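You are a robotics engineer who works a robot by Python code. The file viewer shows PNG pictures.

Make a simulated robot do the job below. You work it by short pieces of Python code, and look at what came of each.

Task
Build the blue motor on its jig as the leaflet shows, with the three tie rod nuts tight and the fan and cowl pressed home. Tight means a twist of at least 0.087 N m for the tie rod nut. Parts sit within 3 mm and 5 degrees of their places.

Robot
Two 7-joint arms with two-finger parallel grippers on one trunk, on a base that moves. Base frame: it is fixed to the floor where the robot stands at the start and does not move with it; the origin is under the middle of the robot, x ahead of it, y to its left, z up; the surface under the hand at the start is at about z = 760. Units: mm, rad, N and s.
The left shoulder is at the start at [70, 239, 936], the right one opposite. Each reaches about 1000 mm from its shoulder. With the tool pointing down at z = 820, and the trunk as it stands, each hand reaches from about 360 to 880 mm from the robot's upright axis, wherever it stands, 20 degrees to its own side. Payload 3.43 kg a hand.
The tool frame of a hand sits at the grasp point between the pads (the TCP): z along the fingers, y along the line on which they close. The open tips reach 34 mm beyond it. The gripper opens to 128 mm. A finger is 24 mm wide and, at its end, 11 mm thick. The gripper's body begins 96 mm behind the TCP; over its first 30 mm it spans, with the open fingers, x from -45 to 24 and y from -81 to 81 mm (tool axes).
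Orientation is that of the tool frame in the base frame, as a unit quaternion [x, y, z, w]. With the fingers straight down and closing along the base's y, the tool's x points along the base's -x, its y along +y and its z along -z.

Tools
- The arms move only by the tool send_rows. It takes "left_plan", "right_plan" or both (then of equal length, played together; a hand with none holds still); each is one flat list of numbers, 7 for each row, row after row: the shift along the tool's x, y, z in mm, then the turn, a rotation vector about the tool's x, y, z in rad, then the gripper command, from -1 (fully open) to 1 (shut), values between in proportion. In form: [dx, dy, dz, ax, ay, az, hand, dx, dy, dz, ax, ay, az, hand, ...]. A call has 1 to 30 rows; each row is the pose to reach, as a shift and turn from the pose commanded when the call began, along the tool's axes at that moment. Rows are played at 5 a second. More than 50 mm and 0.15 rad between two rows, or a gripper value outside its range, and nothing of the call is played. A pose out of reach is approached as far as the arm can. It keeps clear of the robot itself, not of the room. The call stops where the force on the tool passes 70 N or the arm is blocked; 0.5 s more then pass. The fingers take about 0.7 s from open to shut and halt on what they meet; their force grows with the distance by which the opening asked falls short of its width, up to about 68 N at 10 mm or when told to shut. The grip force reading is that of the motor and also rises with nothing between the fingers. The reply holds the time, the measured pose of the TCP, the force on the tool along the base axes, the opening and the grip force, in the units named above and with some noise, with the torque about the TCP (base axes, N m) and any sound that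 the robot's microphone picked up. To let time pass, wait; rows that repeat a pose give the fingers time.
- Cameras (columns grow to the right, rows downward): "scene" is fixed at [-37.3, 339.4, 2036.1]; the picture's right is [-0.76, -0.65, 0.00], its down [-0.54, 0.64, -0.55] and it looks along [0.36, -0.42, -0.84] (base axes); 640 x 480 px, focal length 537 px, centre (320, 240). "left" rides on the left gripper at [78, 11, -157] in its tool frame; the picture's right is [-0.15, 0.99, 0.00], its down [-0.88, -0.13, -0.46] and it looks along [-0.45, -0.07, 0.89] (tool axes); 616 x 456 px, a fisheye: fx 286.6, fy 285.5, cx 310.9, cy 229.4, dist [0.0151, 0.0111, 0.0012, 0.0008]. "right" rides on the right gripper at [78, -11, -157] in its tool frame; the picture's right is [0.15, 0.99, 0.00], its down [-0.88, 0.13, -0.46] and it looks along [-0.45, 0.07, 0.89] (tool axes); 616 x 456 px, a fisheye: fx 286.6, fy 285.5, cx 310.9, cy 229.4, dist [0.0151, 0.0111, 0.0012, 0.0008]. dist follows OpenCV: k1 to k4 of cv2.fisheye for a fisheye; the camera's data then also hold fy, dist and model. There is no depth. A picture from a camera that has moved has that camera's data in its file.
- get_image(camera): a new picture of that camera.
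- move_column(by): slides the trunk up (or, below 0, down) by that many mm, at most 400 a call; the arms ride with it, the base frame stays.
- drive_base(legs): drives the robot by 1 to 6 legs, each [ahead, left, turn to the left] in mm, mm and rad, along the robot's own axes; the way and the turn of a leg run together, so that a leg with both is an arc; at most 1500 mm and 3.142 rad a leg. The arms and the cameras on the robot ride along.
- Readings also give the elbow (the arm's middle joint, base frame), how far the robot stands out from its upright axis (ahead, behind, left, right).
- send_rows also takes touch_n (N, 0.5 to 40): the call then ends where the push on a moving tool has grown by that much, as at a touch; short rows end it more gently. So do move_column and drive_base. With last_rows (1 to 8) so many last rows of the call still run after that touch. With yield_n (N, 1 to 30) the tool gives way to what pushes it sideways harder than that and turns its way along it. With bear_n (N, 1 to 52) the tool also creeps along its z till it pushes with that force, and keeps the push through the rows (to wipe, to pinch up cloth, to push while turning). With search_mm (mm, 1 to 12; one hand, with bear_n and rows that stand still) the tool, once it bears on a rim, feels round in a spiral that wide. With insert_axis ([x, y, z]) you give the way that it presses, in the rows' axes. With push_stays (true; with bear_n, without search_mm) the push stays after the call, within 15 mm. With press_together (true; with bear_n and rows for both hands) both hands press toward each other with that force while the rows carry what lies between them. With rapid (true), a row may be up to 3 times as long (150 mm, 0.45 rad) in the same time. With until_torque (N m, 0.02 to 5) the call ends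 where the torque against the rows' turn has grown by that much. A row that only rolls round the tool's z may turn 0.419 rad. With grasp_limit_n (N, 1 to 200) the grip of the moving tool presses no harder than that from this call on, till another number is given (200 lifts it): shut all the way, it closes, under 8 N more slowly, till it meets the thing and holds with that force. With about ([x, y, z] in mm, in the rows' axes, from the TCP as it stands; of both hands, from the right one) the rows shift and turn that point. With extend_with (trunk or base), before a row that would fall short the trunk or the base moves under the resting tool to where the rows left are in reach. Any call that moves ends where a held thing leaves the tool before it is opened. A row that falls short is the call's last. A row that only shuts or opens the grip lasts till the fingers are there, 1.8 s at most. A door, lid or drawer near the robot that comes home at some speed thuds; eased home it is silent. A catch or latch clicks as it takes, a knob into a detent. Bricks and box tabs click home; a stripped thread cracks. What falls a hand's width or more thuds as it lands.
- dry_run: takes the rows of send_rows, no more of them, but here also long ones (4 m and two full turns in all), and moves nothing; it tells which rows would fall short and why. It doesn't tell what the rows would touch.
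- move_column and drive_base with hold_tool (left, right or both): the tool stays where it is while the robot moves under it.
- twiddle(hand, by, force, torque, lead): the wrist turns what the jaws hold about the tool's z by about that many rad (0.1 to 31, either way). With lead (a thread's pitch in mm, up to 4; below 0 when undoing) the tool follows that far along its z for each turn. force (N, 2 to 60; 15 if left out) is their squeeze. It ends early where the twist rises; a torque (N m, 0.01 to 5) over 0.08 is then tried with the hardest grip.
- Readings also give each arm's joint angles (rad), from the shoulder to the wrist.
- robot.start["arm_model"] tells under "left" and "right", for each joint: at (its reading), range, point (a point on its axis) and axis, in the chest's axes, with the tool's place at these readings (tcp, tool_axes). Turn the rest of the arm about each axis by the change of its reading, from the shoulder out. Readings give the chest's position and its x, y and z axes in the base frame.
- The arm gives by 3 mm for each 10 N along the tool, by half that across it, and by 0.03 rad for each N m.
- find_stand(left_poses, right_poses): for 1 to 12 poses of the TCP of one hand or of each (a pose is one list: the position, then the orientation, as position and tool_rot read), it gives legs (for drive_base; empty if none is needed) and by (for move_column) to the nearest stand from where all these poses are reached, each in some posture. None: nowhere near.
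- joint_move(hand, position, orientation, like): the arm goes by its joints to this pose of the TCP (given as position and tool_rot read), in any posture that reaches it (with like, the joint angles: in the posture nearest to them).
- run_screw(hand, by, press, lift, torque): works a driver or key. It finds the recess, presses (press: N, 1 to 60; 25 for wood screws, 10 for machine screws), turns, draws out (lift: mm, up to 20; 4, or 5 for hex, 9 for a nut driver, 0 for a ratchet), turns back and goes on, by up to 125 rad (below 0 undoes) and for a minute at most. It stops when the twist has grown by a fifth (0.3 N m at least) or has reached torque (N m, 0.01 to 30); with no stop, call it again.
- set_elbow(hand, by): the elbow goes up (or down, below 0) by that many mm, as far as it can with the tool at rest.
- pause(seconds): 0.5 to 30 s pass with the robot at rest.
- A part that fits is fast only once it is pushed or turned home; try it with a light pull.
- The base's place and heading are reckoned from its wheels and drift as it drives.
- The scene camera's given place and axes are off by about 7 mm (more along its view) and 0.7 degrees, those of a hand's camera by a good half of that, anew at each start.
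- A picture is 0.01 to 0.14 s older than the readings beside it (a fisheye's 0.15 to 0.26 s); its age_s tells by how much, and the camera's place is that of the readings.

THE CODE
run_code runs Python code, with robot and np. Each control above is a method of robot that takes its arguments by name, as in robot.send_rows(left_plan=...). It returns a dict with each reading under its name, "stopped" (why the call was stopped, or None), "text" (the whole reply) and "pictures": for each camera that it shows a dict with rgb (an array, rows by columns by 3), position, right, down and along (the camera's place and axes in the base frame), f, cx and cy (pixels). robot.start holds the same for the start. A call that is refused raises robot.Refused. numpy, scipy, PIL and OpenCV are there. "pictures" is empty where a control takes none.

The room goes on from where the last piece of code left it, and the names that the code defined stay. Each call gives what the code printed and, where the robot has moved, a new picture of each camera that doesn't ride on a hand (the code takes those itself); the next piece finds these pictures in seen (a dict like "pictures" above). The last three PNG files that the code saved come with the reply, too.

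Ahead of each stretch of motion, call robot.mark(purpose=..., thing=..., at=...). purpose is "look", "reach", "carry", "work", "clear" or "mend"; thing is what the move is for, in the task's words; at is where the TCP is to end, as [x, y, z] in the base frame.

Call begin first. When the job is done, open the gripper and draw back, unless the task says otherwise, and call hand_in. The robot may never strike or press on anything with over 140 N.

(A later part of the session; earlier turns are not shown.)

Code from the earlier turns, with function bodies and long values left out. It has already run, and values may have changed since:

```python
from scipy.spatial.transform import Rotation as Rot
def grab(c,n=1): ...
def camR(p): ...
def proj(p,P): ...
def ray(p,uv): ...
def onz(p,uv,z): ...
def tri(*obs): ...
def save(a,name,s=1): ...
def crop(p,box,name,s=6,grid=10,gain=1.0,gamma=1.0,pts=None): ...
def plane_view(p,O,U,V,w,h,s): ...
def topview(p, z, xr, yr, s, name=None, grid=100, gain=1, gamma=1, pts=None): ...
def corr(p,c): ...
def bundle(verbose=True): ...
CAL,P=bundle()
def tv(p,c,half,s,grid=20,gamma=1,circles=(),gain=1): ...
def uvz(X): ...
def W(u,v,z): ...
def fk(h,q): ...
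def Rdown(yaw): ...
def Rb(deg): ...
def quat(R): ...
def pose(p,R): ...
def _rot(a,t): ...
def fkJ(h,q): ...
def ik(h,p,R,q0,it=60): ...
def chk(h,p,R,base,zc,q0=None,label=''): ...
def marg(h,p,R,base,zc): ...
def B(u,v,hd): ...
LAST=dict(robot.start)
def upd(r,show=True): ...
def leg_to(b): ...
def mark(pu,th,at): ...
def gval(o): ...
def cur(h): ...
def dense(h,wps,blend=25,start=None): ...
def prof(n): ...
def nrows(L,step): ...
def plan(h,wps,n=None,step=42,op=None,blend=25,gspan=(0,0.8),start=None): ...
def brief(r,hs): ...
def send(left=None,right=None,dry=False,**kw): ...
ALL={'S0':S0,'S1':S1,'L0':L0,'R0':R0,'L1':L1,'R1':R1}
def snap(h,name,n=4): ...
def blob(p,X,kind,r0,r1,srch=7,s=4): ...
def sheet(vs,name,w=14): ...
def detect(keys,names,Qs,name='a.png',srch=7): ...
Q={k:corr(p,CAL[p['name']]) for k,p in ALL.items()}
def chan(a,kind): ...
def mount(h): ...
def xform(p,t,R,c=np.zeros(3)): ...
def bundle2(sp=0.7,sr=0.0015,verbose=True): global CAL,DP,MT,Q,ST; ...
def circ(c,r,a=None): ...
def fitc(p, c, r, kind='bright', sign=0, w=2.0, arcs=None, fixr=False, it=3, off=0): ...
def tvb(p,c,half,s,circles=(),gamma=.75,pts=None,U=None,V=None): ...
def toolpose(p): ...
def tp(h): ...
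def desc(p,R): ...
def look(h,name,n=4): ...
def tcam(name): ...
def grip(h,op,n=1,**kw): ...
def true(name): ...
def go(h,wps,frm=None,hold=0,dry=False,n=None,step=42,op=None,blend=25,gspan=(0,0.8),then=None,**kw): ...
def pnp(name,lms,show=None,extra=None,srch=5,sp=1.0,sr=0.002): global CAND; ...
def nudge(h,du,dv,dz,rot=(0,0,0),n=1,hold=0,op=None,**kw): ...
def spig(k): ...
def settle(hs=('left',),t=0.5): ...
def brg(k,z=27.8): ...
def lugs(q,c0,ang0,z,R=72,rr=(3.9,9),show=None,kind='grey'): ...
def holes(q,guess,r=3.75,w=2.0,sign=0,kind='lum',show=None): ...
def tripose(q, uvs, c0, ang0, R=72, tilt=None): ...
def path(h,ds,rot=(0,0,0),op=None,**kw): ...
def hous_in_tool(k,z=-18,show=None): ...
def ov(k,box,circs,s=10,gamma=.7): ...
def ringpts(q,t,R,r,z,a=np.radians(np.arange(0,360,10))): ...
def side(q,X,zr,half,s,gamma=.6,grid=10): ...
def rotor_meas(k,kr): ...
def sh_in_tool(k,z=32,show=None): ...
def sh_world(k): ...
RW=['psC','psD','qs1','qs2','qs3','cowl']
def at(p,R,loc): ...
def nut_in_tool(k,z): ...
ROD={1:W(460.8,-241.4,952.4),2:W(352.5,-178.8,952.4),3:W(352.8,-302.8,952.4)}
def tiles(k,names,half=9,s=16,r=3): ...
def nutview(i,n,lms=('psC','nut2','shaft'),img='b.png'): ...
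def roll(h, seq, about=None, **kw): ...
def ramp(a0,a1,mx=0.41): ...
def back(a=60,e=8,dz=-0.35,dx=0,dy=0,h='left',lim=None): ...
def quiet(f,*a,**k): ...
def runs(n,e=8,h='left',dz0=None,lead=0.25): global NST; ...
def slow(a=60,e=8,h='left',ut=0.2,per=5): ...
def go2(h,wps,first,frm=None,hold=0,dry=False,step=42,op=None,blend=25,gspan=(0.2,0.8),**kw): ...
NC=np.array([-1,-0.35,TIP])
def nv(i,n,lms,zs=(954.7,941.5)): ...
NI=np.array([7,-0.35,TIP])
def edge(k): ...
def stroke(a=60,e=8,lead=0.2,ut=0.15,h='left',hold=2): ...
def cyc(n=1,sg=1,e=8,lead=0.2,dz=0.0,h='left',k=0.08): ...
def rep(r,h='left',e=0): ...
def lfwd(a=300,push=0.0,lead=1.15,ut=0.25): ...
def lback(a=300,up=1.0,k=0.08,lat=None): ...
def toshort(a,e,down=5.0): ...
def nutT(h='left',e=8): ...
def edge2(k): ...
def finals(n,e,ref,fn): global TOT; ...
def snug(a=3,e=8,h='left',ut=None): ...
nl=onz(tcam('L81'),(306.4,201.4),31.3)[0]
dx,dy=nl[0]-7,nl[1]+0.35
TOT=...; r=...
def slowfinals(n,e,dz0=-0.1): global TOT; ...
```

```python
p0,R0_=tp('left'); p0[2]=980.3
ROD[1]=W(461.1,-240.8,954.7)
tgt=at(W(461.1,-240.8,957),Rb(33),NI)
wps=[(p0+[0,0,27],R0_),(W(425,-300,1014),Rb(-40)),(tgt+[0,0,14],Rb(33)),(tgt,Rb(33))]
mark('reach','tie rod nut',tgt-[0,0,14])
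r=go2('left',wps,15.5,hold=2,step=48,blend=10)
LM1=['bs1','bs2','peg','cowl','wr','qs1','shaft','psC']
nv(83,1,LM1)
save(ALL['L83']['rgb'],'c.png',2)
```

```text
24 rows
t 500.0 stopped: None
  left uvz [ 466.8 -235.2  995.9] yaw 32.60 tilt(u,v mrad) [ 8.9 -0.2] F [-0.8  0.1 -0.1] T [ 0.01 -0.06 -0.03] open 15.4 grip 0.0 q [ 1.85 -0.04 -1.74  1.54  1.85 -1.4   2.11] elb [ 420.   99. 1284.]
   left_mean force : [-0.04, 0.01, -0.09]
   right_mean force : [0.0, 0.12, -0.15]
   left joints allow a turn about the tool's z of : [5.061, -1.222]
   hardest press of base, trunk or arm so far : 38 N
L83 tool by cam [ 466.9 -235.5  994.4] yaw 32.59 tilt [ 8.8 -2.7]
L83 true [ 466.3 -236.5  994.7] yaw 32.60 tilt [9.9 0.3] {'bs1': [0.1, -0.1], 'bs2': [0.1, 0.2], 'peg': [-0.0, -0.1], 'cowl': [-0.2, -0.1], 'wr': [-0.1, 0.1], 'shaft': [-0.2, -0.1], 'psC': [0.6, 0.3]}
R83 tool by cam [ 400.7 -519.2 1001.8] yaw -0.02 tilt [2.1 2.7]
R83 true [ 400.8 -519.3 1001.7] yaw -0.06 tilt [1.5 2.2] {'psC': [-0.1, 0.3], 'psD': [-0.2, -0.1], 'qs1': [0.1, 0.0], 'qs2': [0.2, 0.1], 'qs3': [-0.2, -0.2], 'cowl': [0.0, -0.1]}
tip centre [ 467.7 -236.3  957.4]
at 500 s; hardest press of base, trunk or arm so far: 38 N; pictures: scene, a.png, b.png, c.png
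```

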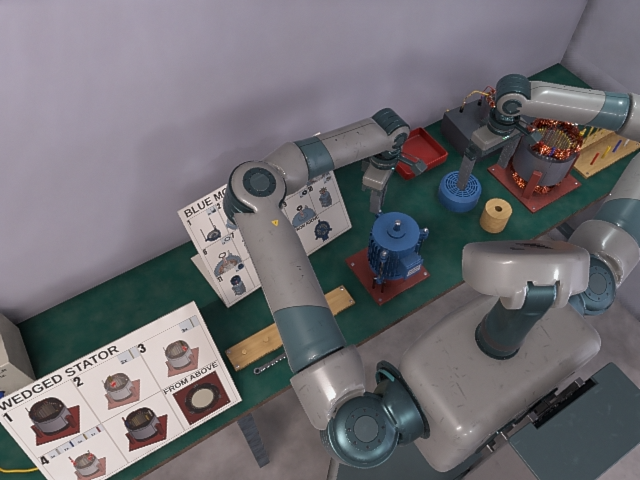

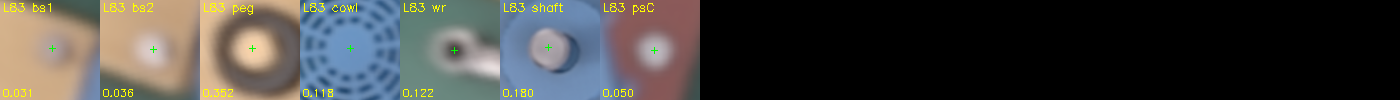

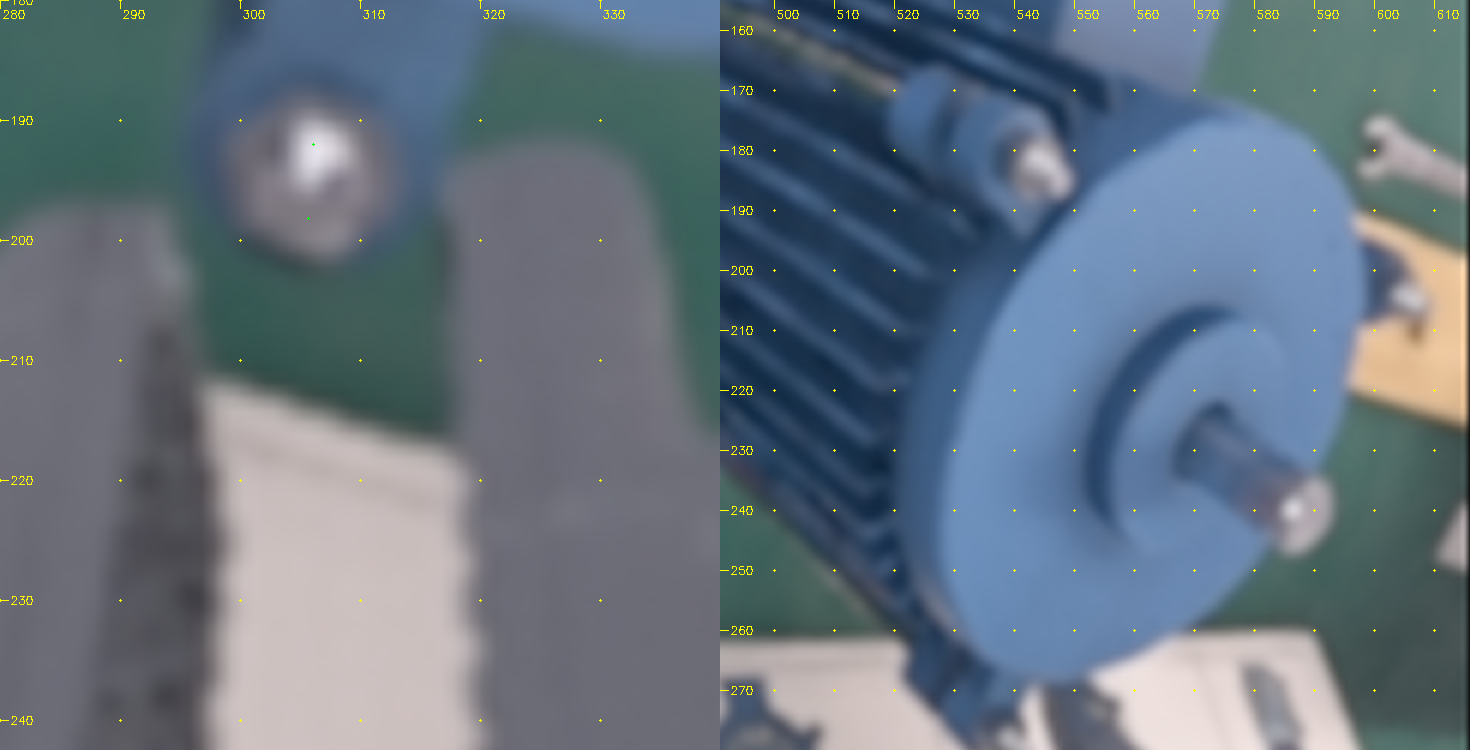

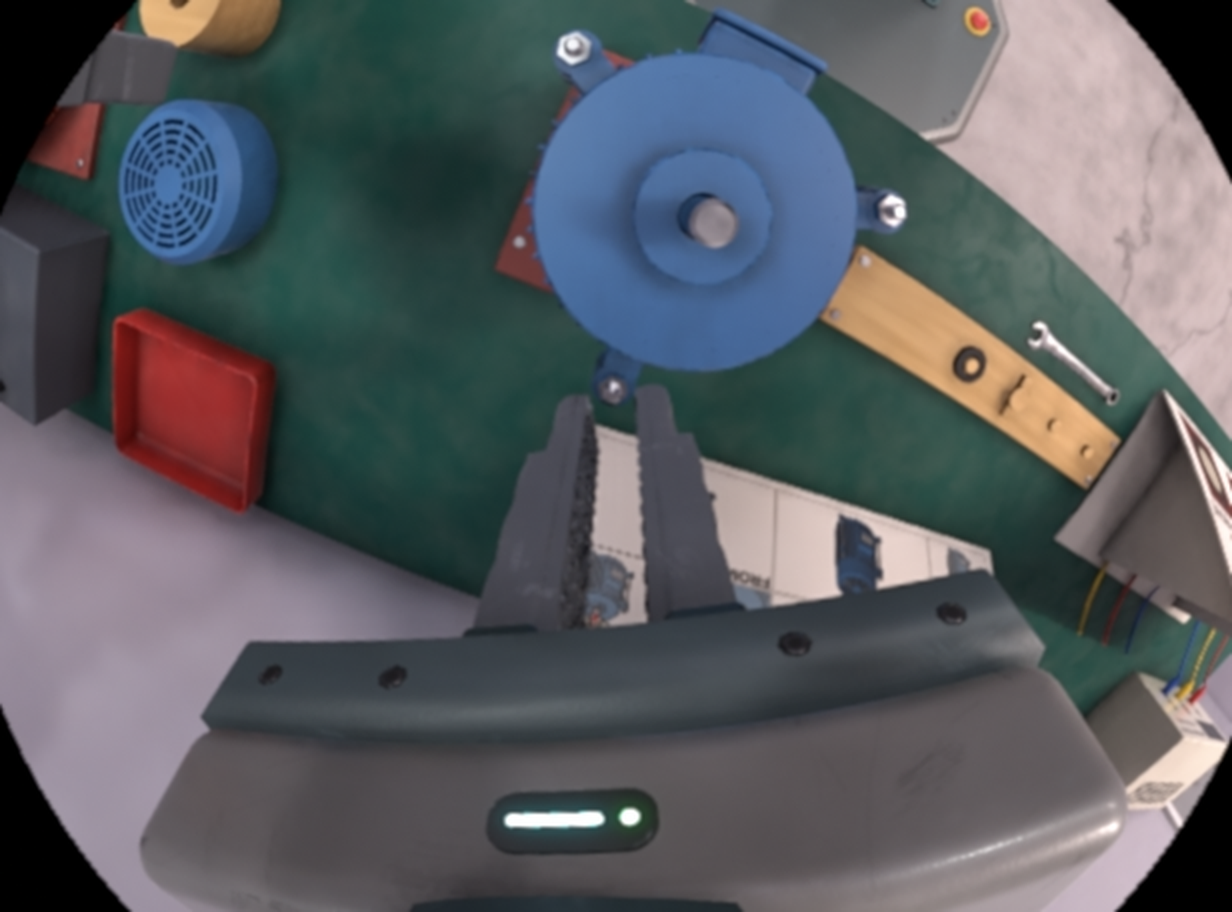

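```python
tgt=at(W(461.1,-240.8,943.4),Rb(32.6),NI)
r=quiet(go,'left',[(tgt,Rb(32.6))],frm='L83',hold=1,step=12,then=0,grasp_limit_n=20); rep(r,e=-8)
mark('work','tie rod nut',cur('left')[0])
TOT=1768
if 8.3<LAST['left_opening']<10.6 and np.linalg.norm(LAST['left_wrist_force'])<10:
    r=quiet(slow,60,e=-8,ut=0.2,per=6); T,F=rep(r,e=-8); TOT+=60
    if not r['stopped'] and abs(T)<0.17: slowfinals(2,-8)
```

```text
t 501.9 [ 466.3 -237.8  980.6] yaw 32.48 tilt [-12.5   3. ] tipz cam 943.5 open 9.1 38.1 [ 0.1  1.  -0. ] twist 0.008 j7 2.096 elb 1270 None []
t 504.5 [ 468.  -243.9  981.3] yaw -27.42 tilt [-5.8  2.5] tipz cam 943.2 open 9.1 37.7 [ 4.7  2.4 -0.3] twist 0.039 j7 1.068 elb 1250 None []
t 506.6 [ 465.3 -238.1  980.1] yaw 32.71 tilt [-8.9  0.2] tipz cam 943.2 open 9.0 40.6 [ 0.3  0.9 -0.3] twist -0.063 j7 2.101 elb 1271 None []
t 508.9 [ 467.7 -242.6  980.7] yaw -11.43 tilt [-6.1  1.6] tipz cam 943.7 open 9.0 41.0 [-1.3  1.2  0.3] twist -0.041 j7 1.344 elb 1253 stopped in row 7 (left hand): the torque grew by the amount asked; the commanded pose is now the measured one ['stopped in row 7 (left hand)']
1888
at 509 s; hardest press of base, trunk or arm so far: 38 N; pictures: scene
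```

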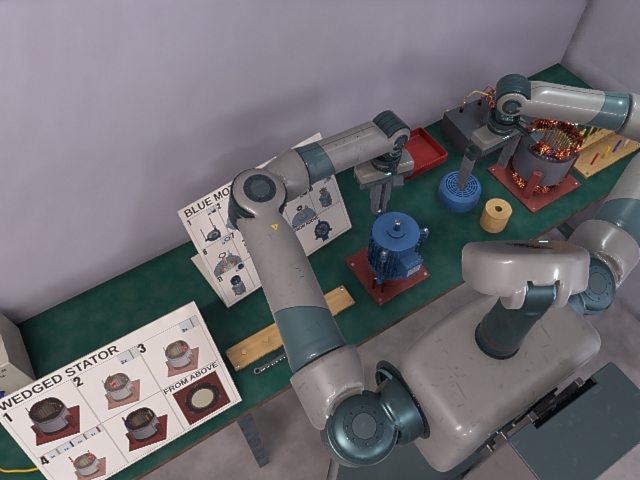

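```python
T,F=snug(7,e=-8)
look('right','R84',8); pnp('R84',RW); print(edge('R84'),edge2('R84'))
look('left','L84',8); pnp('L84',['bs1','bs2','peg','cowl','qs1','wr'],show='c.png')
for k in ('L83','L84','L67'):
    c,r,e,E=fitc(Q[k],P['shaft'],7,'lum',-1,w=1.5); c2,r2,e2,E=fitc(Q[k],W(389.3,-241.2,947.7),58,'grey',-1,w=2)
    print(k,'shaft',uvz(c),round(r,2),round(e,2),'shield',uvz(c2),round(r2,2),round(e2,2))
save(np.hstack([tvb(Q[k],W(383.1,24,772),22,9,(14.8,7),gamma=.5) for k in ('L61','L77','L72','L83')]),'a.png')
save(np.hstack([side(Q[k],P['peg'],(745,795),25,9,gamma=.5,grid=5) for k in ('L54','L77','L79','L3')]),'b.png')
```

```text
t 510.2 [ 468.1 -244.1  980.3] yaw -17.63 tilt [-6.  8.] tipz cam 943.0 open 9.1 41.7 [ 1.5  1.  -0.2] twist 0.228 j7 1.234 elb 1248 None []
R84 tool by cam [ 400.6 -519.2 1001.8] yaw -0.03 tilt [2.1 2.6]
R84 true [ 400.7 -519.3 1001.6] yaw -0.06 tilt [1.4 2.1] {'psC': [-0.1, 0.5], 'psD': [-0.2, -0.2], 'qs1': [0.1, 0.0], 'qs2': [0.3, 0.0], 'qs3': [-0.2, -0.2], 'cowl': [0.0, -0.1]}
596.3406884696526 527.56
L84 tool by cam [ 468.2 -242.4  980.3] yaw -17.57 tilt [-7.4  7.1]
L84 true [ 468.1 -242.7  980.1] yaw -17.25 tilt [-7.7  6.2] {'bs1': [0.2, -0.1], 'bs2': [-0.2, 0.1], 'peg': [-0.1, -0.2], 'cowl': [0.0, 0.0], 'qs1': [0.1, 0.3]}
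L83 shaft [ 389.8 -241.4  985.3] 6.54 0.23 shield [ 389.  -240.1  947.7] 58.43 0.21
L84 shaft [ 389.7 -240.8  985.3] 5.68 0.06 shield [ 389.5 -240.2  947.7] 58.45 0.3
L67 shaft [ 389.6 -241.   985.3] 5.67 0.07 shield [ 388.5 -241.9  947.7] 60.05 0.26
at 510 s; hardest press of base, trunk or arm so far: 38 N; pictures: scene, c.png, a.png, b.png
```

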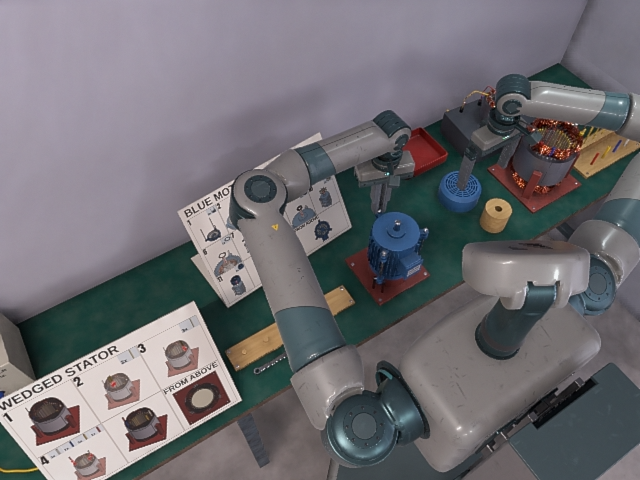

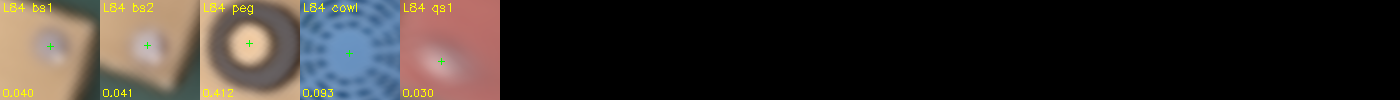

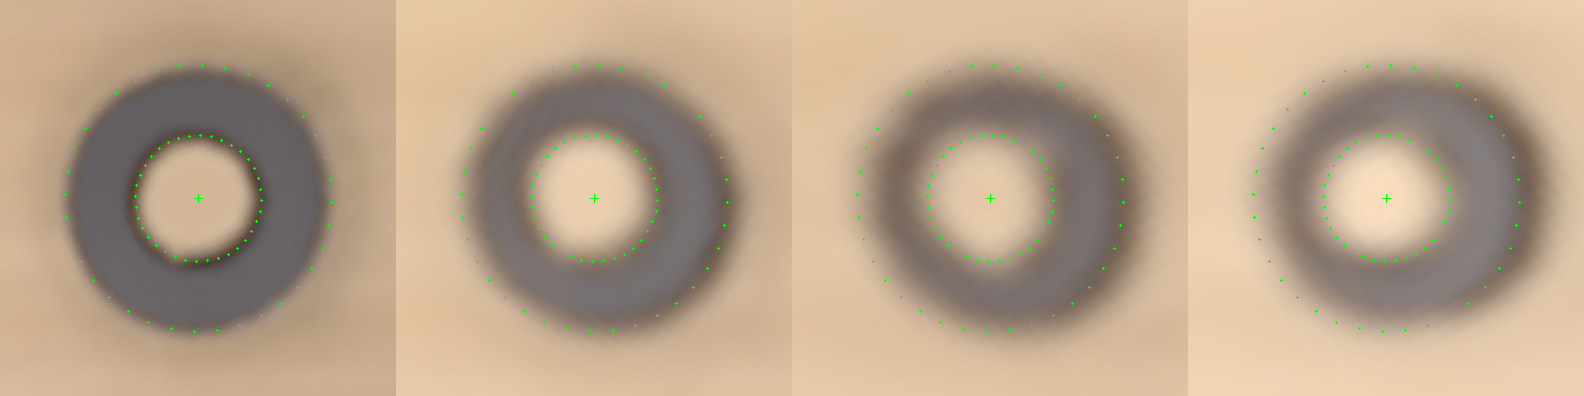

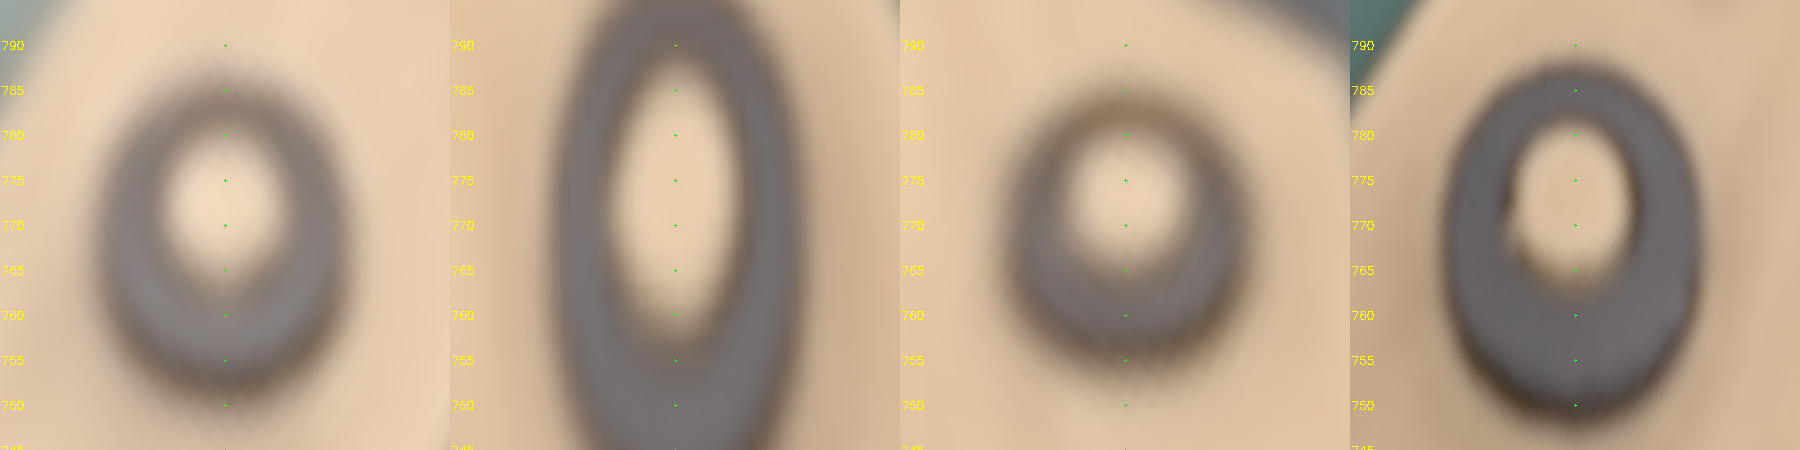

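```python
base=LAST['robot x, y, heading']; zc=LAST['chest position'][2]
def arm_pts(h,p,R,base,zc,q0):
    Rz=Rot.from_euler('z',base[2]).as_matrix(); c=np.array([base[0],base[1],zc])+Rz@[4,0,0]
    q,e,mg,pts=ik(h,Rz.T@(p-c),Rz.T@R,q0); return q,e,mg,np.array([uvz(Rz@x+c) for x in pts])
def clr(pts):
    S=np.vstack([np.linspace(pts[1],pts[3],40),np.linspace(pts[3],pts[5],40)])
    return np.sqrt((S[:,0]-400)**2+np.minimum(S[:,1]-263,0)**2+(S[:,2]-1020)**2).min()
q,e,mg,pts=arm_pts('left',W(385,-47,821),Rb(-60),base,1166,np.array([1.35,0.41,-1.65,2.13,1.29,-1.54,0.67])); print(pts.round(0),clr(pts))
q=np.array(LAST['left_joint angles'])
for p in np.vstack([np.linspace(W(468,-243,1005),W(400,0,950),8),np.linspace(W(400,0,950),W(383,24,804),6)]):
    q,e,mg,pts=arm_pts('left',p,Rb(-17),base,zc,q)
print(pts.round(0),clr(pts),q.round(2))
```

```text
[[   6.   72. 1166.]
 [   6.  148. 1166.]
 [ 121.  200. 1141.]
 [ 401.  290. 1076.]
 [ 417.  180. 1064.]
 [ 385.  -47. 1057.]
 [ 385.  -47. 1002.]] 54.16940772915825
[[   6.   72. 1169.]
 [   6.  148. 1169.]
 [ 115.  216. 1164.]
 [ 386.  347. 1142.]
 [ 407.  243. 1104.]
 [ 383.   24. 1040.]
 [ 383.   24.  985.]] 92.16801084010778 [ 1.53  0.55 -1.93  2.19  1.32 -1.29  1.38]
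at 510 s; hardest press of base, trunk or arm so far: 38 N; pictures: none, as the robot has not moved
```

```python
p0,R0_=true('L84')
tgt=at(W(383.0,24.0,784),Rb(0),NC)
wps=[(p0+[0,0,26],R0_),(W(440,-140,1005),Rb(-10)),(W(390,10,915),Rb(0)),(tgt,Rb(0))]
mark('reach','seal ring',tgt-[0,0,17])
r=go2('left',wps,15.5,frm='L84',op=41,hold=2,step=45,blend=14)
look('left','L85',6); pnp('L85',['peg','bs1','bs2','psB','psA','wr','bs3','bs4'],show='a.png',sp=1.5,sr=0.003)
t,R=true('L85'); print('tip',uvz(t+R@NC))
save(ALL['L85']['rgb'],'b.png',2)
```

```text
15 rows
t 513.7 stopped: None
  left uvz [385.7  23.9 819.4] yaw -0.99 tilt(u,v mrad) [-5.  -6.8] F [-1.   0.2 -1. ] T [-0.02 -0.01 -0.01] open 41.9 grip 0.1 q [ 1.58  0.55 -1.93  2.2   1.36 -1.27  1.66] elb [ 385.  345. 1163.]
   left_mean force : [-0.23, -0.25, -0.28]
   right_mean force : [0.17, 0.11, -0.12]
   left joints allow a turn about the tool's z of : [4.712, -1.396]
   hardest press of base, trunk or arm so far : 38 N
L85 tool by cam [384.6  24.4 820.5] yaw -1.10 tilt [-5.  -6.4]
L85 true [385.6  23.7 820.2] yaw -1.11 tilt [-2.7 -7.5] {'peg': [-0.2, -0.5], 'bs1': [0.1, -0.1], 'bs2': [0.0, -0.2], 'psB': [0.1, 0.2], 'psA': [-0.1, 0.5], 'wr': [0.1, -0.0], 'bs3': [0.0, -0.1], 'bs4': [-0.1, 0.3]}
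tip [386.5  23.1 782.9]
at 514 s; hardest press of base, trunk or arm so far: 38 N; pictures: scene, a.png, b.png
```

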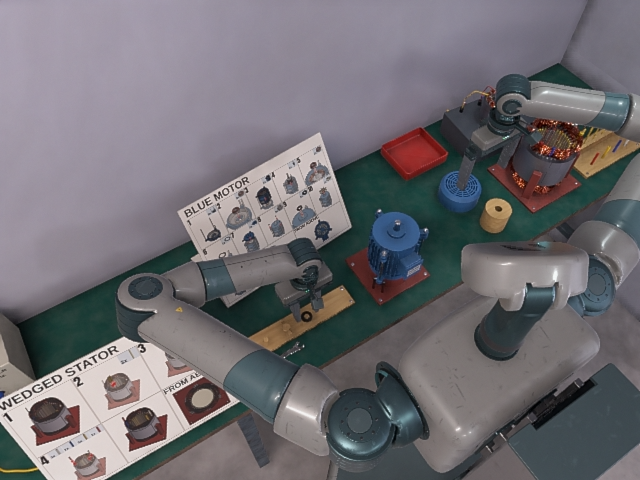

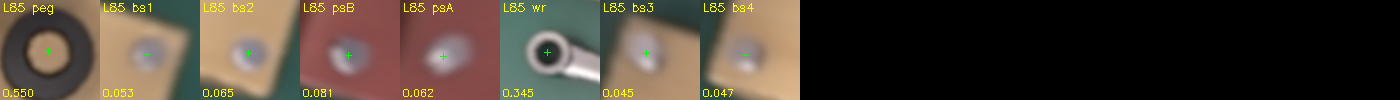

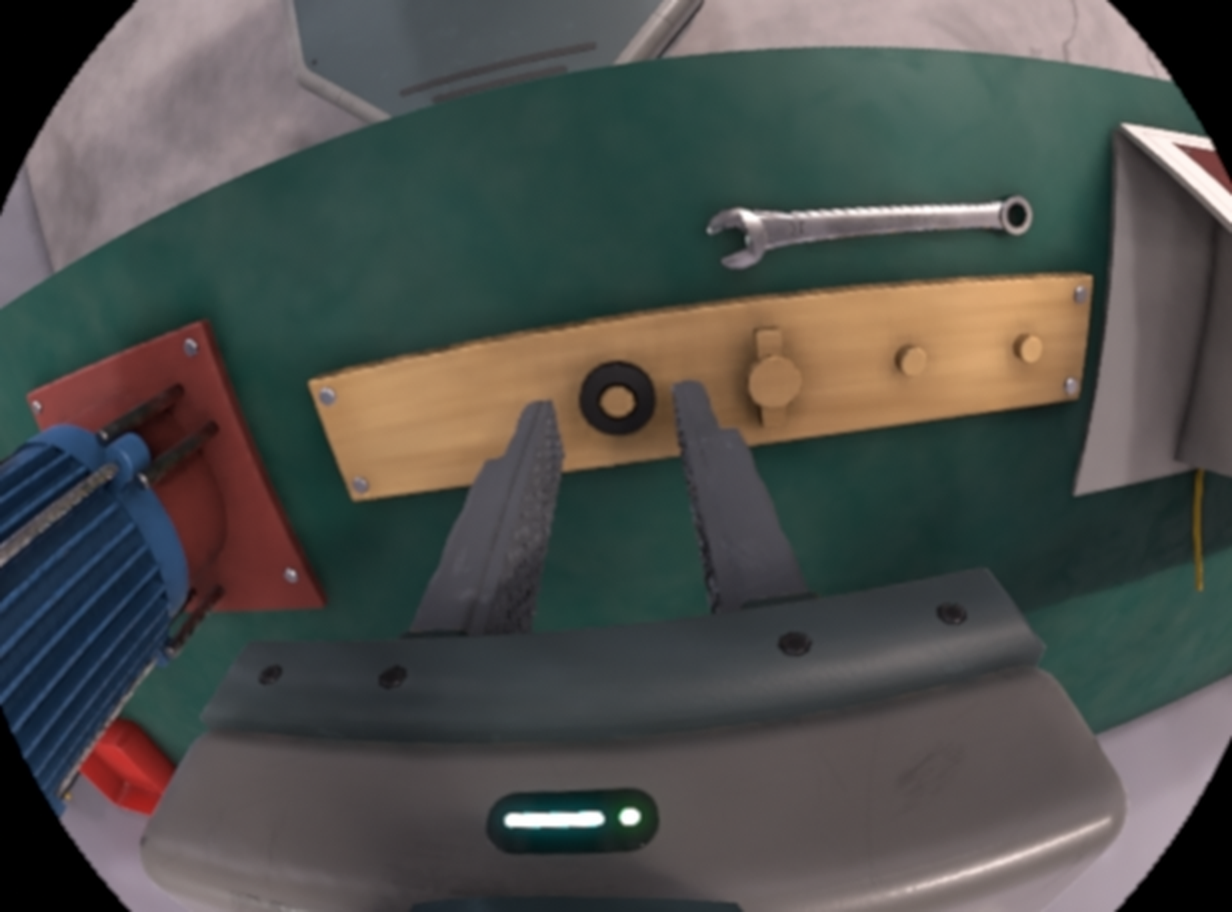

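```python
tgt=at(W(383.0,24.0,766.9),Rb(0),NC)
r=go('left',[(tgt,Rb(0))],frm='L85',hold=1,step=12,then=0,grasp_limit_n=12)
look('left','L86',6); pnp('L86',['peg','bs1','bs2','psB','psA','wr','bs3','bs4'],show='a.png',sp=1.5,sr=0.003)
t,R=true('L86'); print('tip',uvz(t+R@NC))
crop(ALL['L86'],(260,170,360,250),'b.png',s=9,gamma=.6)
```

```text
t 516.4 stopped: None
  left uvz [382.3  23.8 804.3] yaw 0.06 tilt(u,v mrad) [3.6 2.6] F [0.7 0.3 1.9] T [-0.02 -0.04  0.01] open 29.3 grip 14.1 q [ 1.55  0.54 -1.95  2.2   1.31 -1.27  1.7 ] elb [ 385.  345. 1149.]
   left_mean force : [0.25, 0.05, 0.32]
   right_mean force : [-0.02, 0.02, -0.12]
   left joints allow a turn about the tool's z of : [4.887, -1.396]
   hardest press of base, trunk or arm so far : 38 N
L86 tool by cam [381.8  25.1 804.5] yaw 0.14 tilt [4.3 2. ]
L86 true [381.8  23.9 804.1] yaw 0.08 tilt [4.8 0.2] {'peg': [-0.1, -0.3], 'bs1': [0.0, 0.0], 'bs2': [0.1, -0.1], 'psB': [0.0, 0.1], 'psA': [-0.1, 0.2], 'wr': [0.1, 0.0], 'bs3': [-0.0, -0.1], 'bs4': [-0.0, 0.2]}
tip [383.   23.5 766.8]
at 516 s; hardest press of base, trunk or arm so far: 38 N; pictures: scene, a.png, b.png
```

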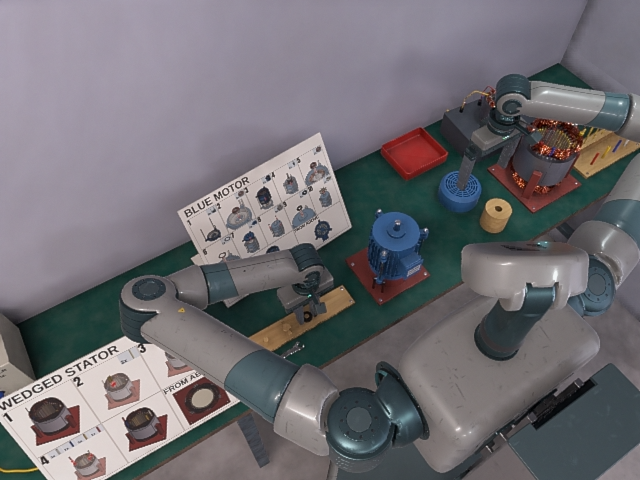

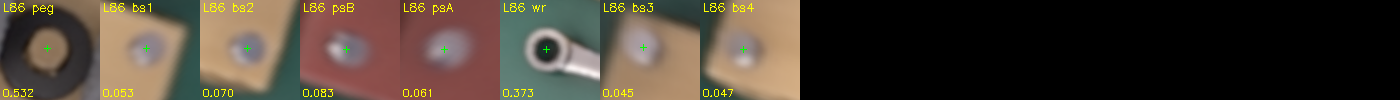

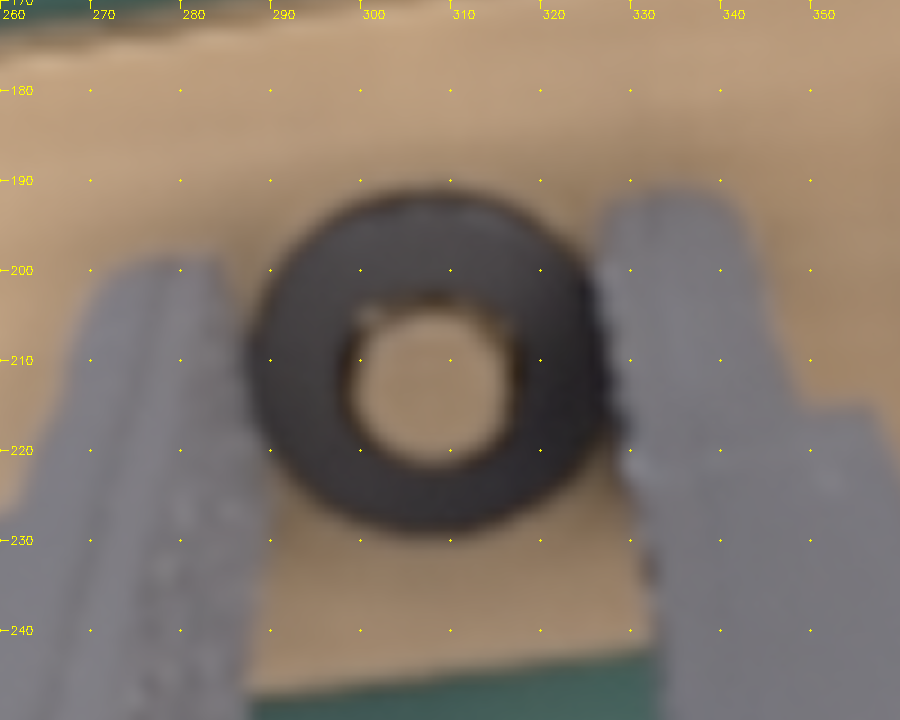

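```python
p0,R0_=true('L86')
tgt=at(W(389.6,-241.0,993),Rb(0),NC)
wps=[(p0+[0,0,45],R0_),(W(385,-45,985),Rb(0)),(W(388,-150,1047),Rb(0)),(tgt+[0,0,15]+W(0,12,0),Rb(0)),(tgt,Rb(0))]
mark('carry','seal ring',tgt-[0,0,34])
r=go('left',wps,frm='L86',hold=2,step=42,blend=16)
look('left','L87',6); pnp('L87',['peg','bs1','bs2','psB','psD','wr','cowl','qs1'],show='a.png',sp=1.5,sr=0.003)
t,R=true('L87'); print('tip',uvz(t+R@NC))
look('right','R87',6); pnp('R87',RW)
c,rr,e,E=fitc(tcam('L87'),[-1,-0.35,35],14.8,'lum',1,w=2.5,arcs=[(-50,50),(130,230)]); print(c,rr,e)
save(np.hstack([crop(ALL['L87'],(265,165,355,245),None,s=9,gamma=.6,pts=proj(Q['L87'],circ(W(389.6,-241.0,985.3),7,np.radians(np.arange(0,360,15))))),crop(ALL['R87'],(496,170,616,290),None,s=6,gamma=.7)]),'b.png')
```

```text
t 520.0 stopped: None
  left uvz [ 388.5 -239.9 1029.2] yaw 0.06 tilt(u,v mrad) [3.6 2.6] F [-0.4 -0.5 -0.3] T [ 0.02 -0.02  0.03] open 29.3 grip 14.3 q [ 1.88 -0.05 -1.63  1.73  1.86 -1.46  1.75] elb [ 412.   96. 1298.]
   left_mean force : [0.49, -0.19, 0.33]
   right_mean force : [-0.04, 0.21, 0.11]
   left joints allow a turn about the tool's z of : [4.712, -1.745]
   hardest press of base, trunk or arm so far : 38 N
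L87 tool by cam [ 388.7 -239.4 1030.1] yaw 0.19 tilt [3.7 1.3]
L87 true [ 389.4 -239.7 1028.6] yaw 0.11 tilt [4.  1.4] {'peg': [-0.3, -0.1], 'bs1': [0.0, 0.0], 'bs2': [0.2, 0.3], 'psB': [0.1, -0.1], 'psD': [-0.2, -0.3], 'wr': [0.0, 0.1], 'cowl': [0.1, -0.2], 'qs1': [0.1, 0.3]}
tip [ 390.5 -240.   991.3]
R87 tool by cam [ 400.7 -519.2 1001.7] yaw -0.03 tilt [2.2 2.7]
R87 true [ 400.8 -519.3 1001.7] yaw -0.06 tilt [1.5 2.2] {'psC': [-0.1, 0.5], 'psD': [-0.2, -0.2], 'qs1': [0.1, -0.0], 'qs2': [0.2, 0.1], 'qs3': [-0.1, -0.1], 'cowl': [0.0, -0.1]}
[-1.162 -0.122 35.   ] 15.528032050817357 0.13198580461956944
at 520 s; hardest press of base, trunk or arm so far: 38 N; pictures: scene, a.png, b.png
```

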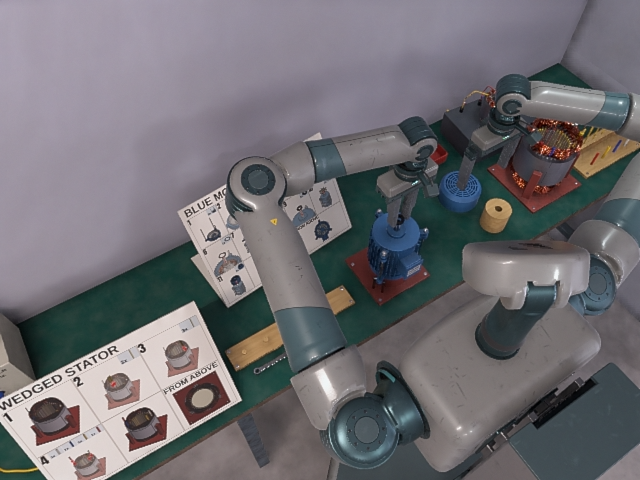

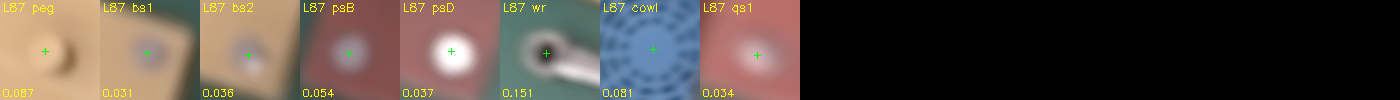

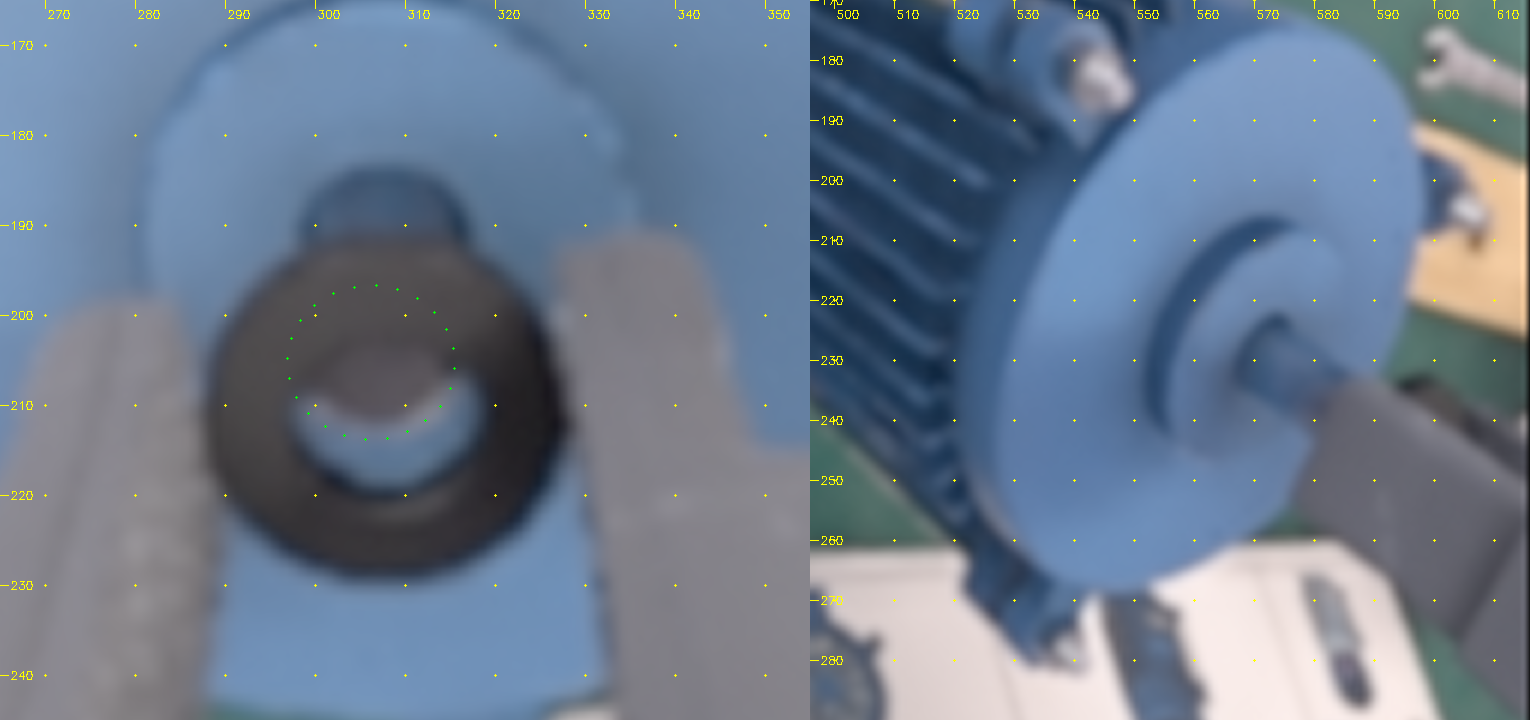

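```python
du,dv=-1.4,-0.85
r=path('left',[(du,dv,z) for z in (-1.5,-4,-7,-10,-15,-20,-25,-29,-31.5,-33.5,-35,-36,-36,-36)],touch_n=4)
quiet(look,'left','L88',6); pnp('L88',['peg','bs1','bs2','psB','psD','wr','cowl','qs1'],show='a.png',sp=1.5,sr=0.003)
t,R=true('L88'); print('tip',uvz(t+R@NC))
look('right','R88',6)
save(np.hstack([crop(ALL['L88'],(265,165,355,245),None,s=9,gamma=.6),crop(ALL['R88'],(496,170,616,290),None,s=6,gamma=.7)]),'b.png')
```

```text
t 523.3 stopped: stopped in row 14 (left hand): the force on the tool changed by as much as was asked; the commanded pose now lies on the row's line, as far along as the tool got
  left uvz [ 389.  -240.5  995.2] yaw 0.06 tilt(u,v mrad) [3.3 4.6] F [ 0.2 -0.   0.5] T [-0.    0.01  0.01] open 29.3 grip 15.2 q [ 1.84 -0.06 -1.68  1.75  1.81 -1.41  1.77] elb [ 417.   94. 1280.]
   left_mean force : [1.0, -0.32, 3.35]
   right_mean force : [-0.41, -0.34, -0.42]
   left joints allow a turn about the tool's z of : [4.712, -1.571]
   hardest press of base, trunk or arm so far : 38 N
   stopped in row 14 (left hand) : the force on the tool changed by as much as was asked; the commanded pose now lies on the row's line, as far along as the tool got
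L88 true [ 389.2 -240.7  995. ] yaw 0.13 tilt [2.2 2.4] {'peg': [-0.2, 0.2], 'bs1': [0.2, -0.2], 'bs2': [-0.1, -0.1], 'psB': [0.1, -0.0], 'psD': [0.0, 0.1], 'wr': [-0.0, -0.0], 'cowl': [-0.1, -0.1], 'qs1': [0.0, 0.1]}
tip [ 390.3 -240.9  957.7]
R88 tool by cam [ 400.7 -519.2 1001.7] yaw -0.03 tilt [1.9 2.7]
at 523 s; hardest press of base, trunk or arm so far: 38 N; pictures: scene, a.png, b.png
```

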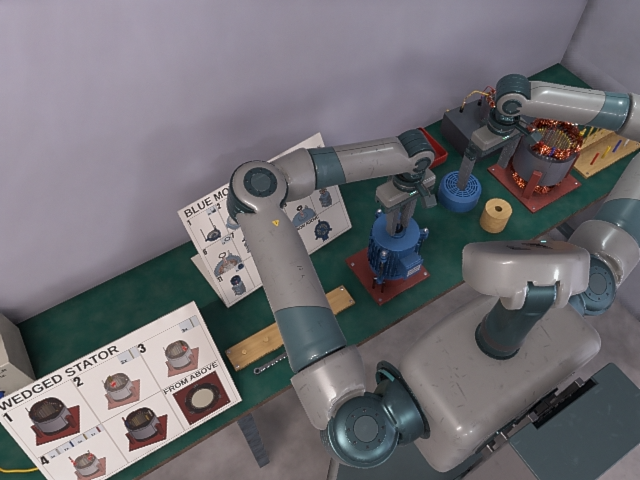

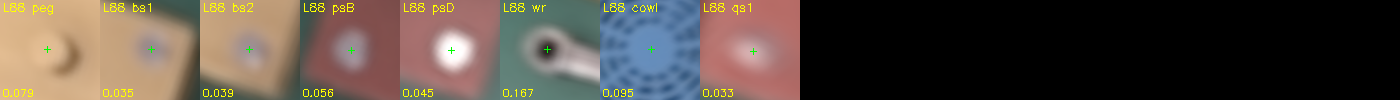

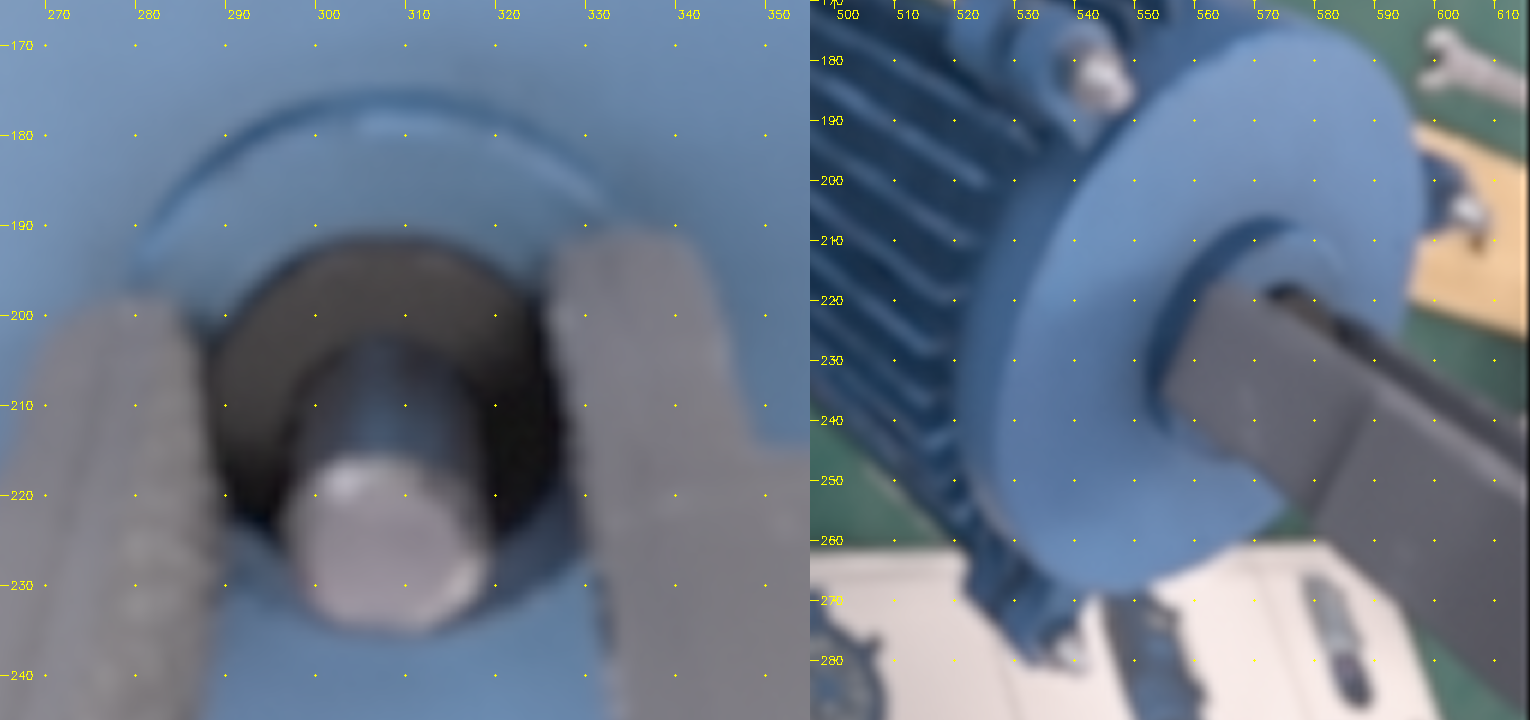

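```python
look('scene','S88',8)
F0=W(603,-1077,780)
for k in Q:
    if k in ALL and k[0] in 'RS':
        uv=proj(Q[k],F0[None])[0]
        if 5<uv[0]<635 and 5<uv[1]<450: print(k,uv.round(0),uvz(Q[k]['position']).round(0))
save(np.hstack([crop(ALL[k],(490,50,640,200),None,s=6,gamma=.8) for k in ('S0','S27')]),'a.png')
save(ALL['R88']['rgb'],'b.png',2)
save(np.hstack([crop(ALL['L53'],(100,140,190,215),None,s=8,grid=0),crop(ALL['L54'],(160,0,250,75),None,s=8,grid=0)]),'c.png')
```

```text
S0 [554. 105.] [-137.  307. 2036.]
S1 [554. 105.] [-137.  307. 2036.]
R1 [ 79. 193.] [ 290. -406. 1449.]
R2 [ 84. 234.] [ 281. -598. 1239.]
R5 [ 84. 234.] [ 281. -599. 1240.]
R7 [ 84. 234.] [ 282. -599. 1240.]
R10 [ 84. 234.] [ 282. -598. 1240.]
R16 [ 84. 235.] [ 282. -600. 1240.]
R17 [ 84. 234.] [ 282. -600. 1240.]
R18 [ 84. 235.] [ 282. -600. 1239.]
R19 [ 85. 235.] [ 280. -599. 1239.]
R20 [ 84. 235.] [ 281. -598. 1239.]
R21 [ 56. 257.] [ 285. -602. 1134.]
R22 [ 55. 258.] [ 284. -604. 1134.]
R23 [ 18. 200.] [ 316. -252. 1307.]
S23 [554. 105.] [-137.  307. 2036.]
R26 [ 28. 214.] [ 357. -496. 1178.]
S27 [554. 105.] [-137.  307. 2036.]
R28 [ 28. 214.] [ 357. -497. 1177.]
R29 [ 28. 214.] [ 357. -497. 1177.]
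R31 [ 29. 214.] [ 357. -497. 1177.]
R42 [ 37. 230.] [ 328. -532. 1160.]
R46 [ 37. 230.] [ 327. -532. 1160.]
R47 [ 37. 231.] [ 327. -532. 1160.]
R48 [ 37. 231.] [ 327. -532. 1160.]
R49 [ 37. 231.] [ 327. -532. 1160.]
R50 [ 37. 231.] [ 327. -532. 1160.]
R51 [ 37. 231.] [ 327. -532. 1160.]
R52 [ 37. 231.] [ 327. -532. 1160.]
R53 [ 37. 231.] [ 327. -532. 1160.]
R55 [ 37. 231.] [ 327. -532. 1160.]
R58 [ 37. 231.] [ 327. -533. 1160.]
S61 [554. 105.] [-137.  307. 2036.]
R63 [ 37. 231.] [ 327. -532. 1160.]
R64 [ 37. 231.] [ 327. -532. 1160.]
R65 [ 37. 231.] [ 327. -532. 1160.]
R66 [ 37. 231.] [ 327. -532. 1160.]
R67 [ 37. 231.] [ 327. -533. 1160.]
Rt [ 37. 230.] [ 327. -532. 1161.]
R68 [ 37. 230.] [ 327. -533. 1161.]
R69 [ 37. 230.] [ 327. -532. 1161.]
R72 [ 37. 231.] [ 327. -532. 1160.]
R73 [ 37. 231.] [ 327. -532. 1160.]
R74 [ 37. 231.] [ 326. -532. 1160.]
R75 [ 37. 230.] [ 327. -532. 1161.]
R76 [ 37. 231.] [ 327. -532. 1160.]
R77 [ 37. 231.] [ 327. -532. 1160.]
R78 [ 37. 231.] [ 327. -533. 1160.]
R79 [ 37. 231.] [ 327. -532. 1160.]
R80 [ 37. 230.] [ 327. -532. 1161.]
R81 [ 37. 231.] [ 327. -532. 1160.]
R82 [ 37. 231.] [ 327. -533. 1160.]
R83 [ 37. 231.] [ 327. -532. 1160.]
R84 [ 37. 231.] [ 327. -532. 1160.]
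R87 [ 37. 231.] [ 327. -532. 1160.]
R88 [ 37. 230.] [ 327. -532. 1161.]
S88 [554. 105.] [-137.  307. 2036.]
at 523 s; hardest press of base, trunk or arm so far: 38 N; pictures: a.png, b.png, c.png
```

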